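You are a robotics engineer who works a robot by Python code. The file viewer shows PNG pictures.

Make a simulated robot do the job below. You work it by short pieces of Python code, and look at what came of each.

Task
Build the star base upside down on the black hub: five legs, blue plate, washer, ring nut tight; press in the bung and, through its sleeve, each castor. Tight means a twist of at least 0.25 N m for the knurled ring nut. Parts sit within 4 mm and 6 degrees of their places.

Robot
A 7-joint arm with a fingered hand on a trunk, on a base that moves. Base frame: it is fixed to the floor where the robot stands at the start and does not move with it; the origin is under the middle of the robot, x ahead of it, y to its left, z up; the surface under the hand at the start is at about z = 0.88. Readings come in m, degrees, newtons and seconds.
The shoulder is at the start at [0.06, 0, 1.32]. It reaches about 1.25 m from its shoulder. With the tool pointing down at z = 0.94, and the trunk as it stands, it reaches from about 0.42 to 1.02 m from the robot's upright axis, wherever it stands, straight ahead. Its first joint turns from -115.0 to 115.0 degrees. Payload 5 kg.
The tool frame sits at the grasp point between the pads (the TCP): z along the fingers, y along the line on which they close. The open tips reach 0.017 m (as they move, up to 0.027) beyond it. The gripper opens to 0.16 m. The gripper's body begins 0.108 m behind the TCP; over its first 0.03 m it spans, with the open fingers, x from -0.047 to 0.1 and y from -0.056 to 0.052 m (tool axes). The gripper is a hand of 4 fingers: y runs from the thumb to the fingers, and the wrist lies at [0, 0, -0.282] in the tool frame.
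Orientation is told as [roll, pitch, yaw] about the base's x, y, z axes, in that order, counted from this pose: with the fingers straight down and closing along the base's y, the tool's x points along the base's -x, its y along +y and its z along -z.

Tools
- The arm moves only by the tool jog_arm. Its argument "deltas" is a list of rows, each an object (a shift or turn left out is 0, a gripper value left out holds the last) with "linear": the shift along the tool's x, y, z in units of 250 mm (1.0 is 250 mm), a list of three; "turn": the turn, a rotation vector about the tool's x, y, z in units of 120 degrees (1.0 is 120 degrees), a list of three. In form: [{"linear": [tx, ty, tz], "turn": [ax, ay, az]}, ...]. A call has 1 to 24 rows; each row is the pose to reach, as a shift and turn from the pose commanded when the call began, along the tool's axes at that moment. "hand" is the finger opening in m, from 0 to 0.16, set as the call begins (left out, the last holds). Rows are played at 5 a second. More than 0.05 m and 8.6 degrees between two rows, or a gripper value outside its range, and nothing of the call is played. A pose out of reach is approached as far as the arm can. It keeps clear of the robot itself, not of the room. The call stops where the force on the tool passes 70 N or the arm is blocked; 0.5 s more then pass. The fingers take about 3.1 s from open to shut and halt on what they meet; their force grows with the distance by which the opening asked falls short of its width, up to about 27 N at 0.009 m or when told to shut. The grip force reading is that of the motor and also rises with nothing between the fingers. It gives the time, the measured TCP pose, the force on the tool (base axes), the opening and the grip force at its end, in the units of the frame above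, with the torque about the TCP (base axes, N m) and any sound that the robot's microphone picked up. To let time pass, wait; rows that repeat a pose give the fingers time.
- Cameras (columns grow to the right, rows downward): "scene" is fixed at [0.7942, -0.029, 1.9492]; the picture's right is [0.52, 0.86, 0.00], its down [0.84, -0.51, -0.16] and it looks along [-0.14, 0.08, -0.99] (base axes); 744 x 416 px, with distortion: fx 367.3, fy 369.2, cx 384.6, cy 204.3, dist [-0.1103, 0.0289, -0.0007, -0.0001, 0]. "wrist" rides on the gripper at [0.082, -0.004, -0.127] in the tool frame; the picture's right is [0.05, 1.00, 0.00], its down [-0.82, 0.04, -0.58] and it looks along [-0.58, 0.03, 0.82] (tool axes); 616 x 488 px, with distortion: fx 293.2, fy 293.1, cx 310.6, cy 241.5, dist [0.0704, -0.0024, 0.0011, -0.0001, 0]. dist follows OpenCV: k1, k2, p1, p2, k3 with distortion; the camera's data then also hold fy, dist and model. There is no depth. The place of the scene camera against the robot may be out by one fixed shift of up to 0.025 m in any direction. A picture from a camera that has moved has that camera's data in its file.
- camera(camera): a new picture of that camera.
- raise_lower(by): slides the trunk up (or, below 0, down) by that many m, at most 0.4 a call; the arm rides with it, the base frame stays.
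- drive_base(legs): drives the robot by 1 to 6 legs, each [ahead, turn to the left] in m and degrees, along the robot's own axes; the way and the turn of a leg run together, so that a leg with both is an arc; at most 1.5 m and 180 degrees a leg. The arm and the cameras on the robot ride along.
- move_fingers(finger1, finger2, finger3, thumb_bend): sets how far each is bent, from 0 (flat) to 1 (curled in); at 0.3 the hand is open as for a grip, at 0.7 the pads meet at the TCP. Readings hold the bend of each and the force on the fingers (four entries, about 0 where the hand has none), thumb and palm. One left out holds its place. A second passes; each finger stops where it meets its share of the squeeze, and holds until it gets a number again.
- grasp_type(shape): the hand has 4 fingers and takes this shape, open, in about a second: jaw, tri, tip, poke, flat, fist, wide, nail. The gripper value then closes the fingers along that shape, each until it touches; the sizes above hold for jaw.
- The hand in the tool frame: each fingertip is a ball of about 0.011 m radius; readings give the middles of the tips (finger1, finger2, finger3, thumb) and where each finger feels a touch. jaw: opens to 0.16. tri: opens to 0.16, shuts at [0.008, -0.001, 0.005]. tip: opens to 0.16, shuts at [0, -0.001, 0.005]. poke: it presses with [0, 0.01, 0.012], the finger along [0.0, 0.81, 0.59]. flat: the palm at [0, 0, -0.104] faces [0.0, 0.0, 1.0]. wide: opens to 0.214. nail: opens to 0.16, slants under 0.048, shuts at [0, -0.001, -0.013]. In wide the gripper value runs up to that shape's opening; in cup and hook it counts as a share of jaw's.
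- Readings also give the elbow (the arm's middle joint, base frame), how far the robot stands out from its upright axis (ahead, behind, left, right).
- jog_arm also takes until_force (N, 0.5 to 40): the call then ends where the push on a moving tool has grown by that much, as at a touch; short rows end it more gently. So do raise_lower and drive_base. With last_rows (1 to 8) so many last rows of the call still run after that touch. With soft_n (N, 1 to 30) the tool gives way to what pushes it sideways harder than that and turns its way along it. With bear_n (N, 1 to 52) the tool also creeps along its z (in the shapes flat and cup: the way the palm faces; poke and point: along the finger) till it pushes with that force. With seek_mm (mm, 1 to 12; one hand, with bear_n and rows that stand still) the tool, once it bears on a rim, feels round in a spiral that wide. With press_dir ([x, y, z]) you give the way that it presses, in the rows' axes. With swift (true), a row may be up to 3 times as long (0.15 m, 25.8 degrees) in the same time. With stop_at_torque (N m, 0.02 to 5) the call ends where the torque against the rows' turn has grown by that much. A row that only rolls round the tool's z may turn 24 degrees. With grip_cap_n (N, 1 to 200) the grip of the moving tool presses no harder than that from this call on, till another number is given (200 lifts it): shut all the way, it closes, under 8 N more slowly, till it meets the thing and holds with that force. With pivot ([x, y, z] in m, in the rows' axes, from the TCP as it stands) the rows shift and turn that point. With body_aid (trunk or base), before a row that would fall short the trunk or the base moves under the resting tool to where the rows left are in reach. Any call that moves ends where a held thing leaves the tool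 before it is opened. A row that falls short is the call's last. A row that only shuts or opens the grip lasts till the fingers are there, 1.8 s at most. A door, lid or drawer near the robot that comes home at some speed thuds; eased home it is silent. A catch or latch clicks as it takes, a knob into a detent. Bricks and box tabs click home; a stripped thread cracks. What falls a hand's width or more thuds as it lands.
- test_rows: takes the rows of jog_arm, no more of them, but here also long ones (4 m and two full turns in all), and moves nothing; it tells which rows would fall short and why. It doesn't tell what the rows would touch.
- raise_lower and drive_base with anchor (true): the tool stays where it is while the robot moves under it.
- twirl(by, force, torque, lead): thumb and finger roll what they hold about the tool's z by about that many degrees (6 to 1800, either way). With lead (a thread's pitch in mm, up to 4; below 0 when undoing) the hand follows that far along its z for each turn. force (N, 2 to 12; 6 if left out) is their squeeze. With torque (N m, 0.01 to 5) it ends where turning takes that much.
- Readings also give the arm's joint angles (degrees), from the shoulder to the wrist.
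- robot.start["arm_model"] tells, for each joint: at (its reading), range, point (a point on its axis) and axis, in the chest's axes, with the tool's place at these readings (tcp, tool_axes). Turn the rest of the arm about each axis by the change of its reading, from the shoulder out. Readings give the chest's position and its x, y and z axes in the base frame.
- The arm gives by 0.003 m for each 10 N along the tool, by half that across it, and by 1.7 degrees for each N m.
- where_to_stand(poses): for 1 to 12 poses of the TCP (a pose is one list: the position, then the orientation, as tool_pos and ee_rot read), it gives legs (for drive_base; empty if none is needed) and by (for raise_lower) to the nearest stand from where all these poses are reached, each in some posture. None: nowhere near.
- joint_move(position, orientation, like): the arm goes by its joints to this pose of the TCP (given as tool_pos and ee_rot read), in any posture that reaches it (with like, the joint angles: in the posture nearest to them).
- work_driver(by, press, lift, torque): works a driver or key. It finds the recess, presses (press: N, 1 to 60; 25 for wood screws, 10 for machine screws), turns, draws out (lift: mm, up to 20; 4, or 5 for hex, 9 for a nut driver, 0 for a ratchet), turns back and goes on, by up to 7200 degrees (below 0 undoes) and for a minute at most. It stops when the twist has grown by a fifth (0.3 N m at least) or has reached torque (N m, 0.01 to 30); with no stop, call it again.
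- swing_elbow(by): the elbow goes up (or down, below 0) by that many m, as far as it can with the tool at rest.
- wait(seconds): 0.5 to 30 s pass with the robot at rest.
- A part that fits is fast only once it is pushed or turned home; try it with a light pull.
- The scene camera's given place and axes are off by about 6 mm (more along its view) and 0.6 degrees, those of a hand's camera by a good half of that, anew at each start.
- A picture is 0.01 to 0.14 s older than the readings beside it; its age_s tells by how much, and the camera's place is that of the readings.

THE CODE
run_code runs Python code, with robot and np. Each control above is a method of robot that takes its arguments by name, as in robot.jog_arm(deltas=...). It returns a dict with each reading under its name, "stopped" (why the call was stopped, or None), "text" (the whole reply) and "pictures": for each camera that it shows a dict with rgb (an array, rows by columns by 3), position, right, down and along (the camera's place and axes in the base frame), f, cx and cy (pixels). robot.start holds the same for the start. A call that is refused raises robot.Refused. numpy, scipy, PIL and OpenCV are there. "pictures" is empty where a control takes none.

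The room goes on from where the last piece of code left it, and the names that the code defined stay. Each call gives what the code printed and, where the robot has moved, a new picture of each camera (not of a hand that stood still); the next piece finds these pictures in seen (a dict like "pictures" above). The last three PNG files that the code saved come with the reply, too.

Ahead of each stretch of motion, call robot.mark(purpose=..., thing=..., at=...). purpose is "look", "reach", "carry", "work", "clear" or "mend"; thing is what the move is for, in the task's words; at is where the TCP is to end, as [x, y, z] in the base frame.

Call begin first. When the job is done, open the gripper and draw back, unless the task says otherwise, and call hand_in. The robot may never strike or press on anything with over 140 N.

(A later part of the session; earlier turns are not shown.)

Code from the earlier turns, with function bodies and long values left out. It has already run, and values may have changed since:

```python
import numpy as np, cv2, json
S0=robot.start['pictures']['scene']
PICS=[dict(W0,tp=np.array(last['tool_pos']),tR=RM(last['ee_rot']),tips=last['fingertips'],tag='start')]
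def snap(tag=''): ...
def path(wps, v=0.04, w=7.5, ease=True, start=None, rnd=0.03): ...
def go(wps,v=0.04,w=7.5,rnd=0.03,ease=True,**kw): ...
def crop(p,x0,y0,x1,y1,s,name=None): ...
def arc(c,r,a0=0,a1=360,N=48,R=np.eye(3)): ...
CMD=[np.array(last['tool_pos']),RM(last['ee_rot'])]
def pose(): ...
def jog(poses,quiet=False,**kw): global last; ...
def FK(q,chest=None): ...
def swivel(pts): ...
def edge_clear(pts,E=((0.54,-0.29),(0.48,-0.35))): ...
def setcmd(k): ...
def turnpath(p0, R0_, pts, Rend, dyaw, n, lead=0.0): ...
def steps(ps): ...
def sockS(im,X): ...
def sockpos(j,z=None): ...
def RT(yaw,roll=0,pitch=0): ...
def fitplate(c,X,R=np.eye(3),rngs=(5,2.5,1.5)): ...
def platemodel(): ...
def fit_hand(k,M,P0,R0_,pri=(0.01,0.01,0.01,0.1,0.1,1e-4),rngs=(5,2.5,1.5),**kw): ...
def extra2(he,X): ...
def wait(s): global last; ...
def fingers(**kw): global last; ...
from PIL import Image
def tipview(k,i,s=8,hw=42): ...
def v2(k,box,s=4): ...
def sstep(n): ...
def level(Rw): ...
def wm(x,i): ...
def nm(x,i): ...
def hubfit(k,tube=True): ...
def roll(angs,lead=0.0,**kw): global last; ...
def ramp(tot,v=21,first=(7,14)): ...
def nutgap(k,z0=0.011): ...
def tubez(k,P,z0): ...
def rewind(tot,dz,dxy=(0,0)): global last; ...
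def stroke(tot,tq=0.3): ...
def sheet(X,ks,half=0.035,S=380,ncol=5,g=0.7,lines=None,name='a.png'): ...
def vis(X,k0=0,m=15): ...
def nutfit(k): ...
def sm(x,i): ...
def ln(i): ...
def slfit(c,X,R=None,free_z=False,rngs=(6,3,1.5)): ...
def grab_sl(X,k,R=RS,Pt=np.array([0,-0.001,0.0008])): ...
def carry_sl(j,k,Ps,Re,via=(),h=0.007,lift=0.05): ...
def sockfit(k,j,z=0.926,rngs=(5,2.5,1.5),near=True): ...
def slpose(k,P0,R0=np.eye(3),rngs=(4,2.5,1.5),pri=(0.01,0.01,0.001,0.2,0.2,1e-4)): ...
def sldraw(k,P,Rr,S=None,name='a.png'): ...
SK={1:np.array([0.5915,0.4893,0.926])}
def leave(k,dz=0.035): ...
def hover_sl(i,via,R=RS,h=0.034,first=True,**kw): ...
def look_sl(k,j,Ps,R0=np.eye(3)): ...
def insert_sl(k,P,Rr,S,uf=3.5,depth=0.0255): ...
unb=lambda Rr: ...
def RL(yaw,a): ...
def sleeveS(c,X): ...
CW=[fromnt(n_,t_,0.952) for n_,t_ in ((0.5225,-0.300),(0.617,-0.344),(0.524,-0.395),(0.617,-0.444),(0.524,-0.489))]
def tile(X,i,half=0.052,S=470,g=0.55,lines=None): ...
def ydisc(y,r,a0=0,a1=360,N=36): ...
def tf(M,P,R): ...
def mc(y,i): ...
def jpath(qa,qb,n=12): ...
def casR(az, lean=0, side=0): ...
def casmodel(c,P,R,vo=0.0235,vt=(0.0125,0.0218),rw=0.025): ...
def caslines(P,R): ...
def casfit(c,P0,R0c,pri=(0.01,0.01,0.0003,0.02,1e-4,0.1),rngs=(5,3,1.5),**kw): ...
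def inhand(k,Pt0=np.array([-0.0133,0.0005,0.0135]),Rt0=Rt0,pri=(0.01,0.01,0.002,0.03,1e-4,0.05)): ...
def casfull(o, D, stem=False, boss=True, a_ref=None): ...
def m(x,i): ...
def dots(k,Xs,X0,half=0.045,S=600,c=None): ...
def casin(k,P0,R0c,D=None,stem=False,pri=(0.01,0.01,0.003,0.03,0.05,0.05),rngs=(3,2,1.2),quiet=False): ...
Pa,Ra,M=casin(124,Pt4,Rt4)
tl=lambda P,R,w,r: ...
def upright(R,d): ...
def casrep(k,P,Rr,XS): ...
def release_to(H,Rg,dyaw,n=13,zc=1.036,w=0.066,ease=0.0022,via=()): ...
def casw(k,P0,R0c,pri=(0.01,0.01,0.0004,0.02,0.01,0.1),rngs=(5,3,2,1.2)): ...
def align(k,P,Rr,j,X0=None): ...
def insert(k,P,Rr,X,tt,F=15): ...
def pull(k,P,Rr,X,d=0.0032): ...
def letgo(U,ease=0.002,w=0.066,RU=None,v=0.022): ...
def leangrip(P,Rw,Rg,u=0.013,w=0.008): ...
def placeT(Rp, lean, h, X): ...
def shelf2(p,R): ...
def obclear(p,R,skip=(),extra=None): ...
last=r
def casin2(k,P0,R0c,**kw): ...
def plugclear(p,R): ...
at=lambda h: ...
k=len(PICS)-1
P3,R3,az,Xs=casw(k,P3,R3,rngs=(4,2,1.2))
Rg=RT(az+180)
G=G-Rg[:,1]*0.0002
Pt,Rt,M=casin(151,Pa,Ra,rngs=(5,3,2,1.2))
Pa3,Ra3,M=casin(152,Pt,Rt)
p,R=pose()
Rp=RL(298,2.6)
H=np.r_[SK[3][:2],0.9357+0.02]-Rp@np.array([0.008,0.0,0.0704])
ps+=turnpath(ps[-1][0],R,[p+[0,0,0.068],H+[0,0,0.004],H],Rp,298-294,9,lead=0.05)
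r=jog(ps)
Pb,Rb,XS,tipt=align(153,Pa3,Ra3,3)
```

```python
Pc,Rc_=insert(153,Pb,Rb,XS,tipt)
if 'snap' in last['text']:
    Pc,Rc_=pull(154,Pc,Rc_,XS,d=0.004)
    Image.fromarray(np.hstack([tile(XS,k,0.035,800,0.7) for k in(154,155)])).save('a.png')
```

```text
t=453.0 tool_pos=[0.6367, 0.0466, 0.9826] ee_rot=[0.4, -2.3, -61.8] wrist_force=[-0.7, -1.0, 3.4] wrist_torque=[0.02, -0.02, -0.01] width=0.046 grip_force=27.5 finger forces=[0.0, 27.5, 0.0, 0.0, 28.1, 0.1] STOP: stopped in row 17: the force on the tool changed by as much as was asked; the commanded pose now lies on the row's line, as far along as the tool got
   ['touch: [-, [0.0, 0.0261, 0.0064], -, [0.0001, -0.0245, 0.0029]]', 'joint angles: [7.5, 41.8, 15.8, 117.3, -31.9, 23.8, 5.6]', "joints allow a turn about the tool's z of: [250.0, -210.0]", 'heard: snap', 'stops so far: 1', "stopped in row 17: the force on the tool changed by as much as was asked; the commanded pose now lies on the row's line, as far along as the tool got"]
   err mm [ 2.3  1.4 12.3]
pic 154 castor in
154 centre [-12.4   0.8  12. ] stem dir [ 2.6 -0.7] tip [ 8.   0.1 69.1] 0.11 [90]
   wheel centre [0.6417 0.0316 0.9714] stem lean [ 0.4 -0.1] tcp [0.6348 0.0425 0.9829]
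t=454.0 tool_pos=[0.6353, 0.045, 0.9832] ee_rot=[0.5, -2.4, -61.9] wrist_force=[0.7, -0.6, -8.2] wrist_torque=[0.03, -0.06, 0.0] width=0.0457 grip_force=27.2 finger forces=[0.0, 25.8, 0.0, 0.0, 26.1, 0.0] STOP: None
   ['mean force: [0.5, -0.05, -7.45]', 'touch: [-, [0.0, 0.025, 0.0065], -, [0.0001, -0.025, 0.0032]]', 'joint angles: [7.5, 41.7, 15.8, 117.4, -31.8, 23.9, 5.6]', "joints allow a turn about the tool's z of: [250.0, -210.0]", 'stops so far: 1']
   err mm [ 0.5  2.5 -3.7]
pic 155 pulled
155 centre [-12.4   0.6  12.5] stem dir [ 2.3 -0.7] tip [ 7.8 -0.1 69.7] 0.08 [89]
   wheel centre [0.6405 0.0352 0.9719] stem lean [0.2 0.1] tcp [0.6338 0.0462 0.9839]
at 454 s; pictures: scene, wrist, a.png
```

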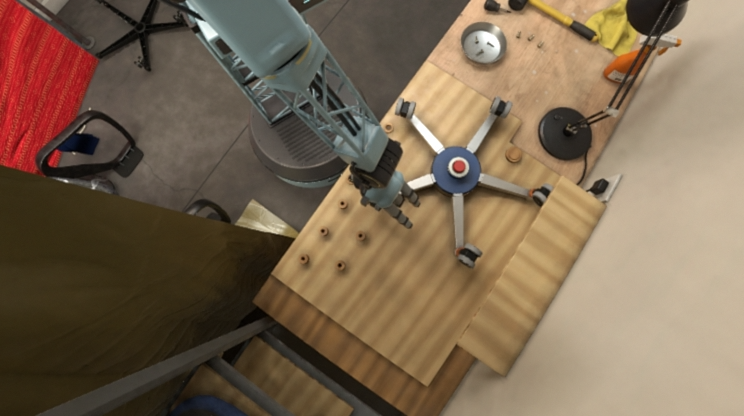

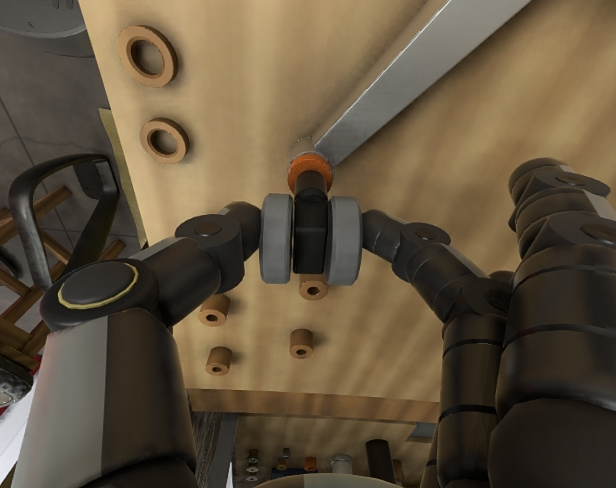

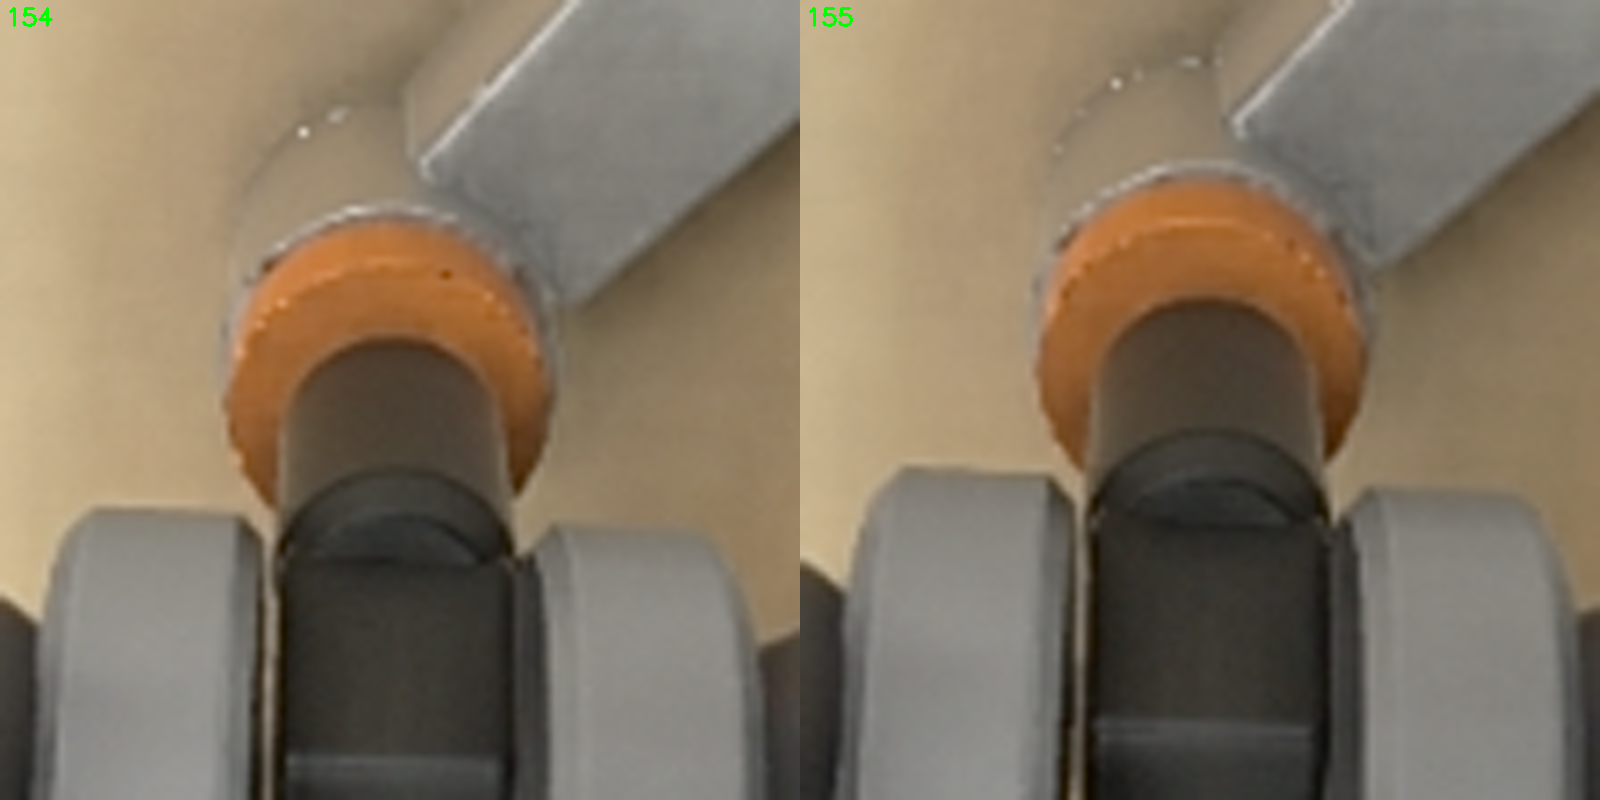

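```python
p,R=pose();U=np.array([0.53,-0.01,1.15])
p=p-[0,0,0.0025]
robot.mark(purpose='clear',thing='castor',at=[float(a) for a in U])
ps=[(p,R)]*4+path([(p+[0,0,0.07],R),(U,RT(298))],v=0.03,rnd=0.03,start=(p,R))
r=jog(ps,hand=0.09);snap('final')
Sp=robot.camera(camera='scene')['pictures']['scene']
crop(Sp,300,50,640,330,4,'a.png')
Image.fromarray(np.vstack([cv2.resize(S0['rgb'],None,fx=2,fy=2,interpolation=cv2.INTER_CUBIC),cv2.resize(Sp['rgb'],None,fx=2,fy=2,interpolation=cv2.INTER_CUBIC)])).save('b.png')
```

```text
t=457.2 tool_pos=[0.5298, -0.0059, 1.1484] ee_rot=[0.1, 0.0, -62.0] wrist_force=[0.1, 0.0, -0.4] wrist_torque=[-0.03, 0.02, -0.01] width=0.0878 grip_force=0.0 finger forces=[0.0, 0.0, 0.0, 0.0, 0.1, 0.1] STOP: None
   ['joint angles: [26.9, 18.2, 29.3, 130.6, -15.7, 34.2, -13.8]', "joints allow a turn about the tool's z of: [260.0, -210.0]", 'stops so far: 1']
   err mm [-0.2  4.1 -1.6]
pic 156 final
at 457 s; pictures: scene, wrist, a.png, b.png
```

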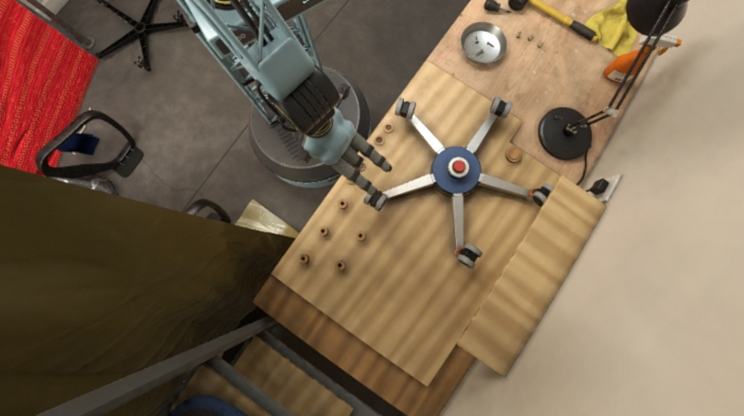

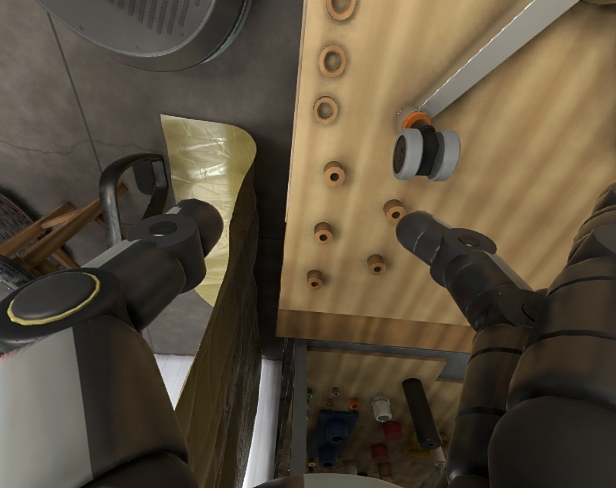

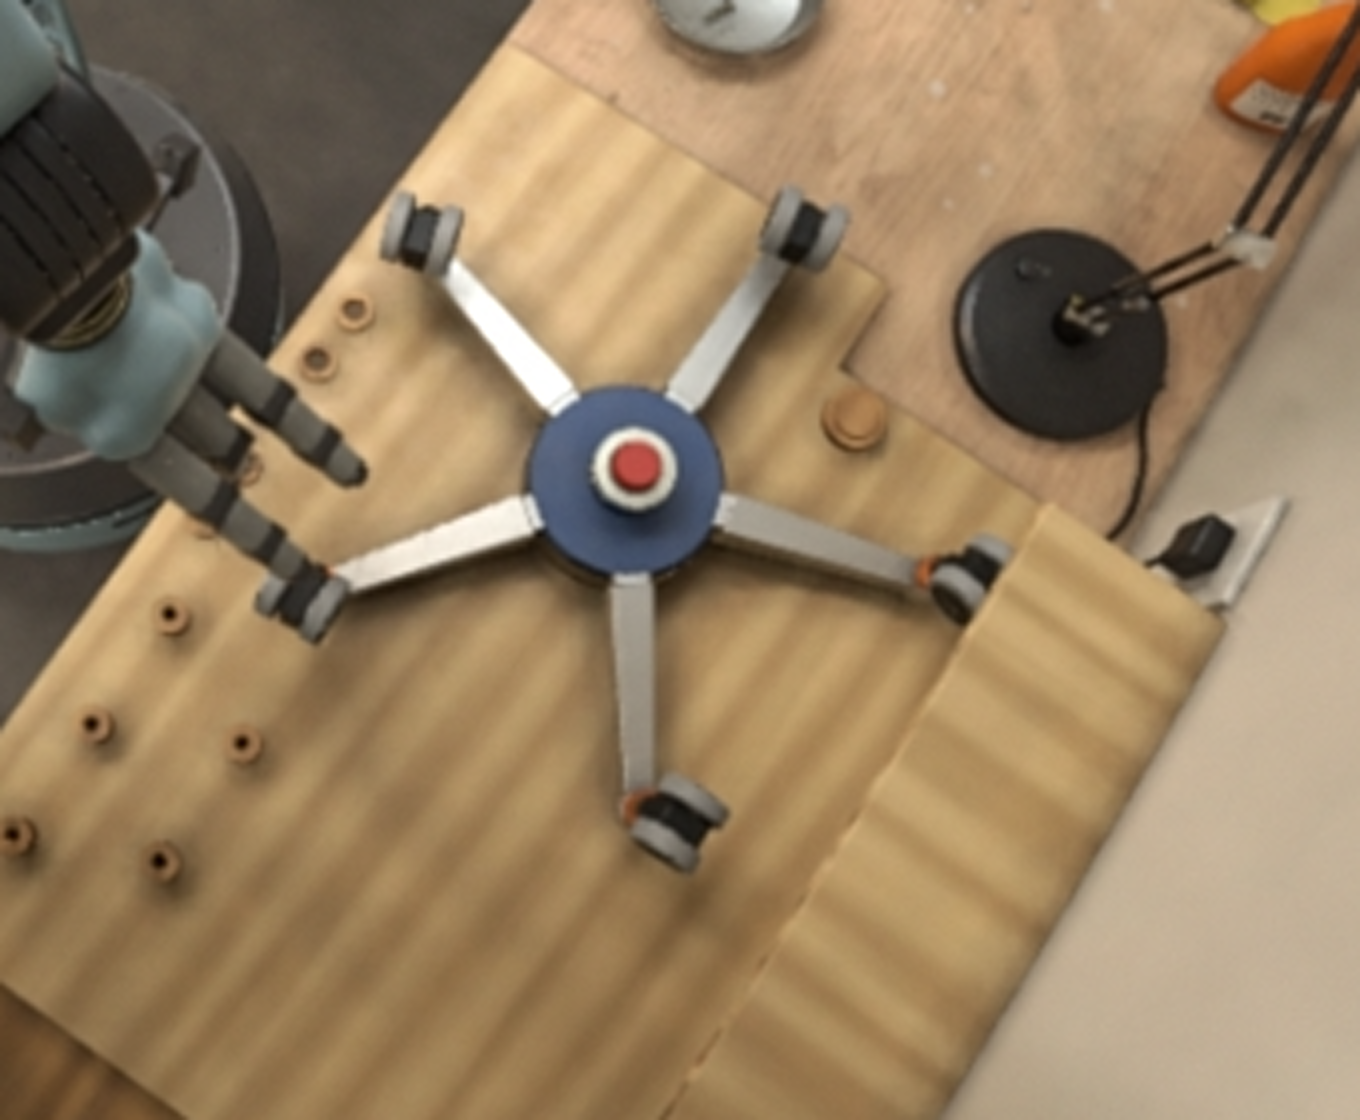

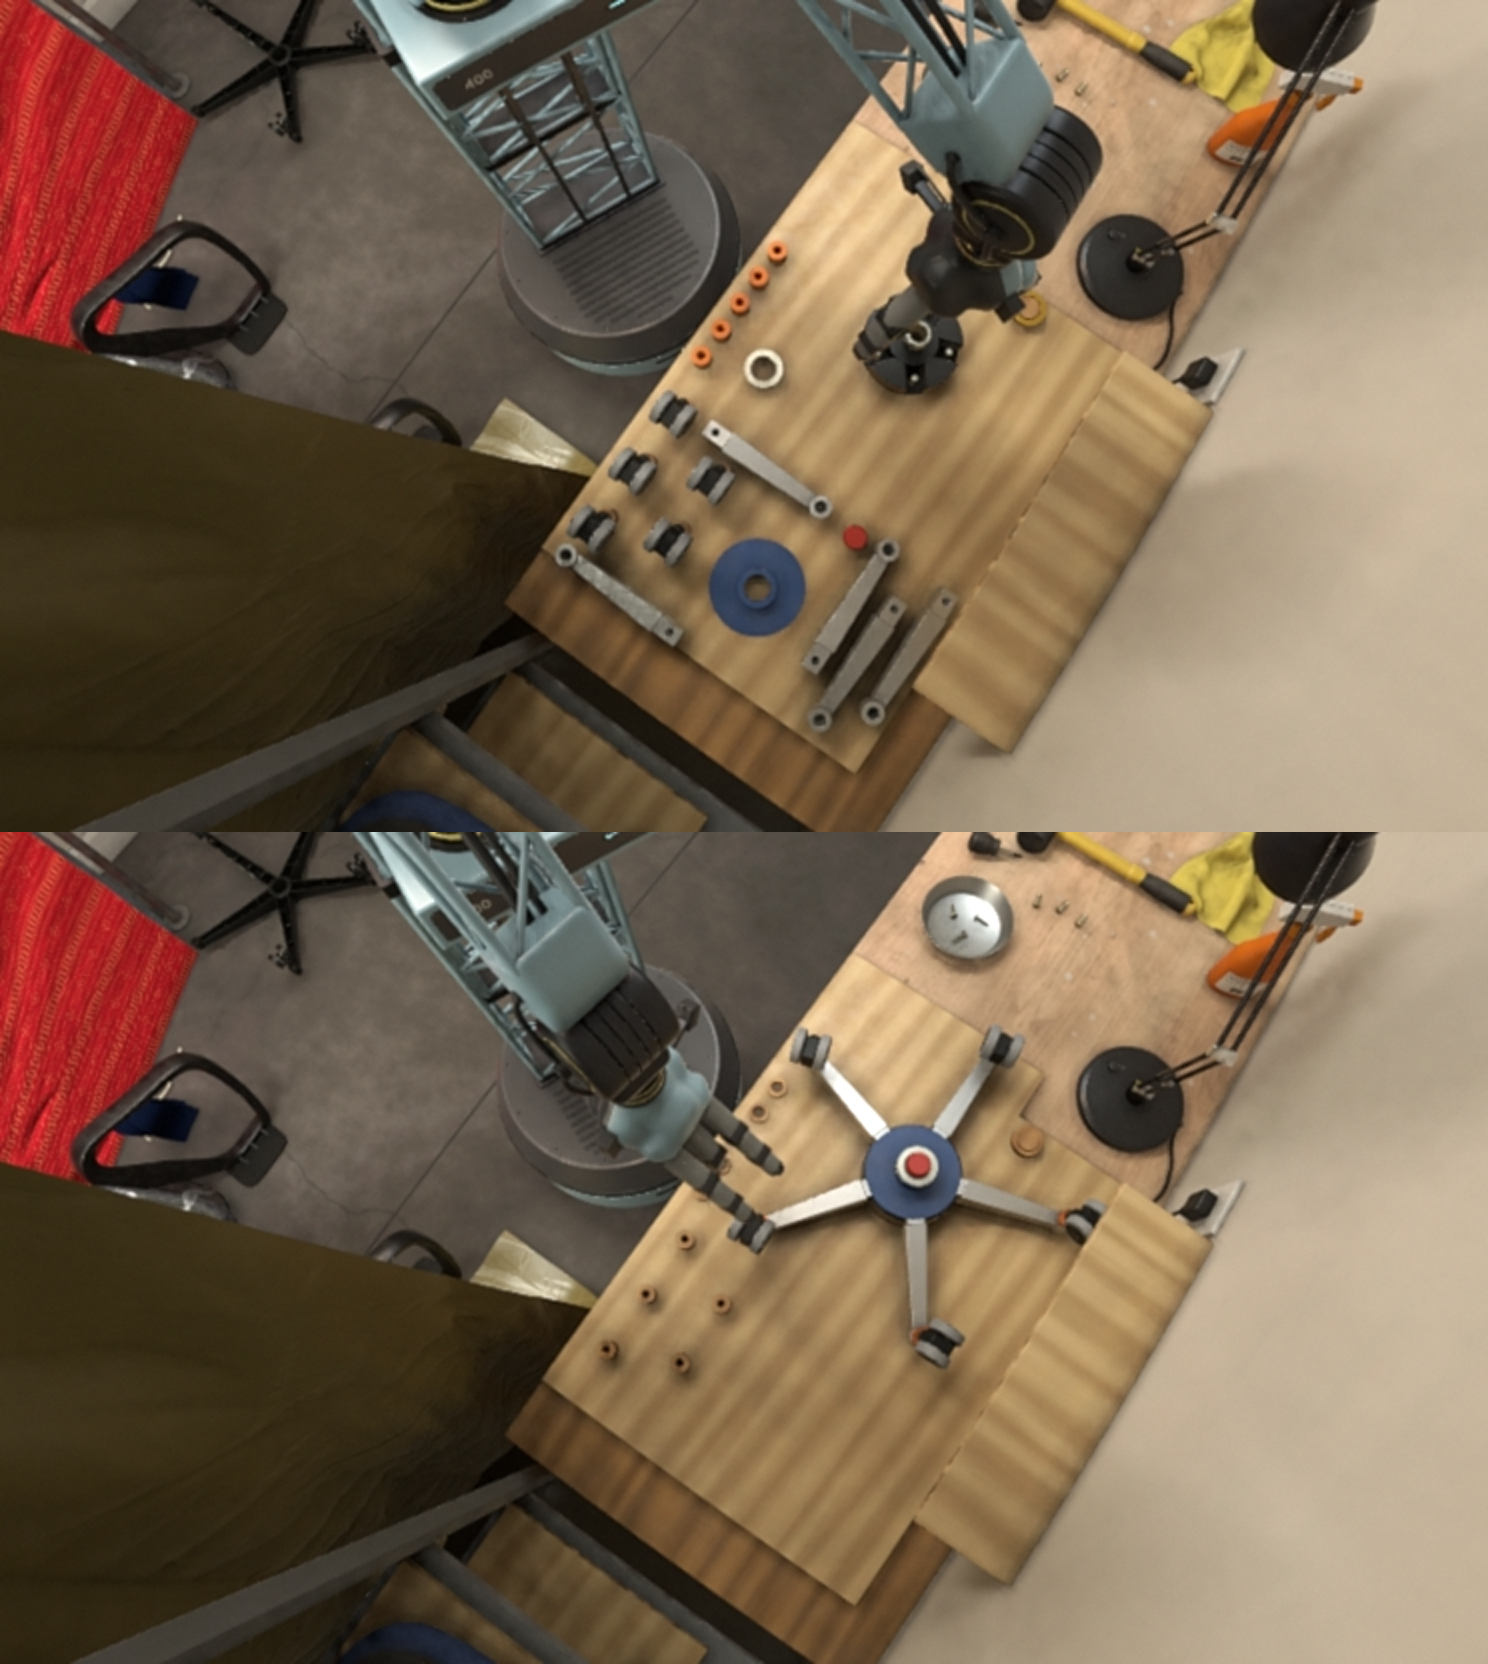

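```python
C=np.array([0.683,0.2759,0.955])
L=[arc([0.683,0.2759,0.978],0.016,0,359)[0]]
Image.fromarray(np.hstack([tile(C,k,0.06,800,0.6) for k in(140,141)])).save('a.png')
```

```text
at 457 s; pictures: a.png
```

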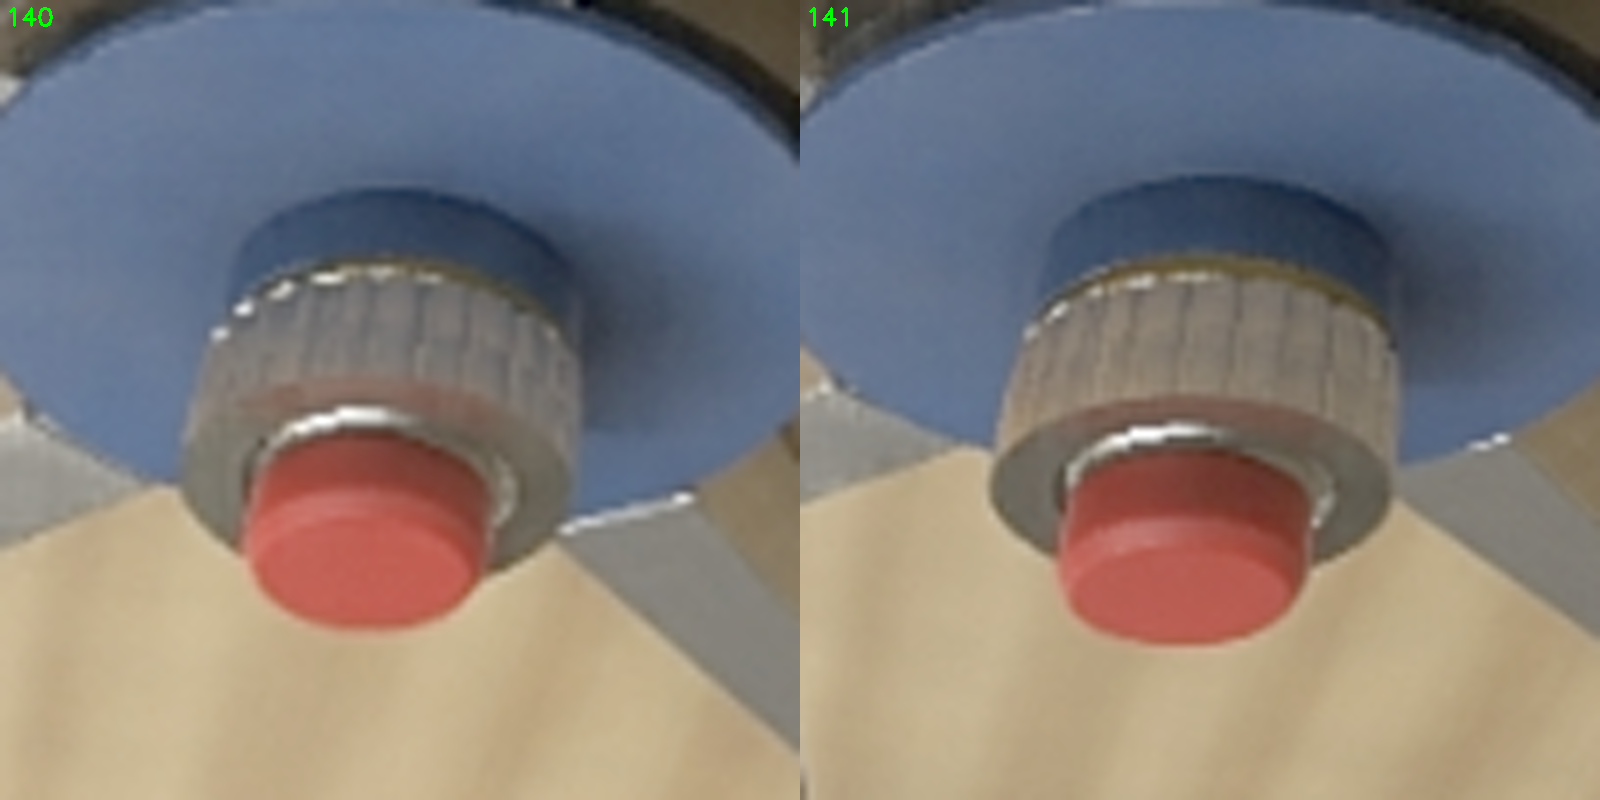

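Request:
hand_in()

```text
Handed in.
```

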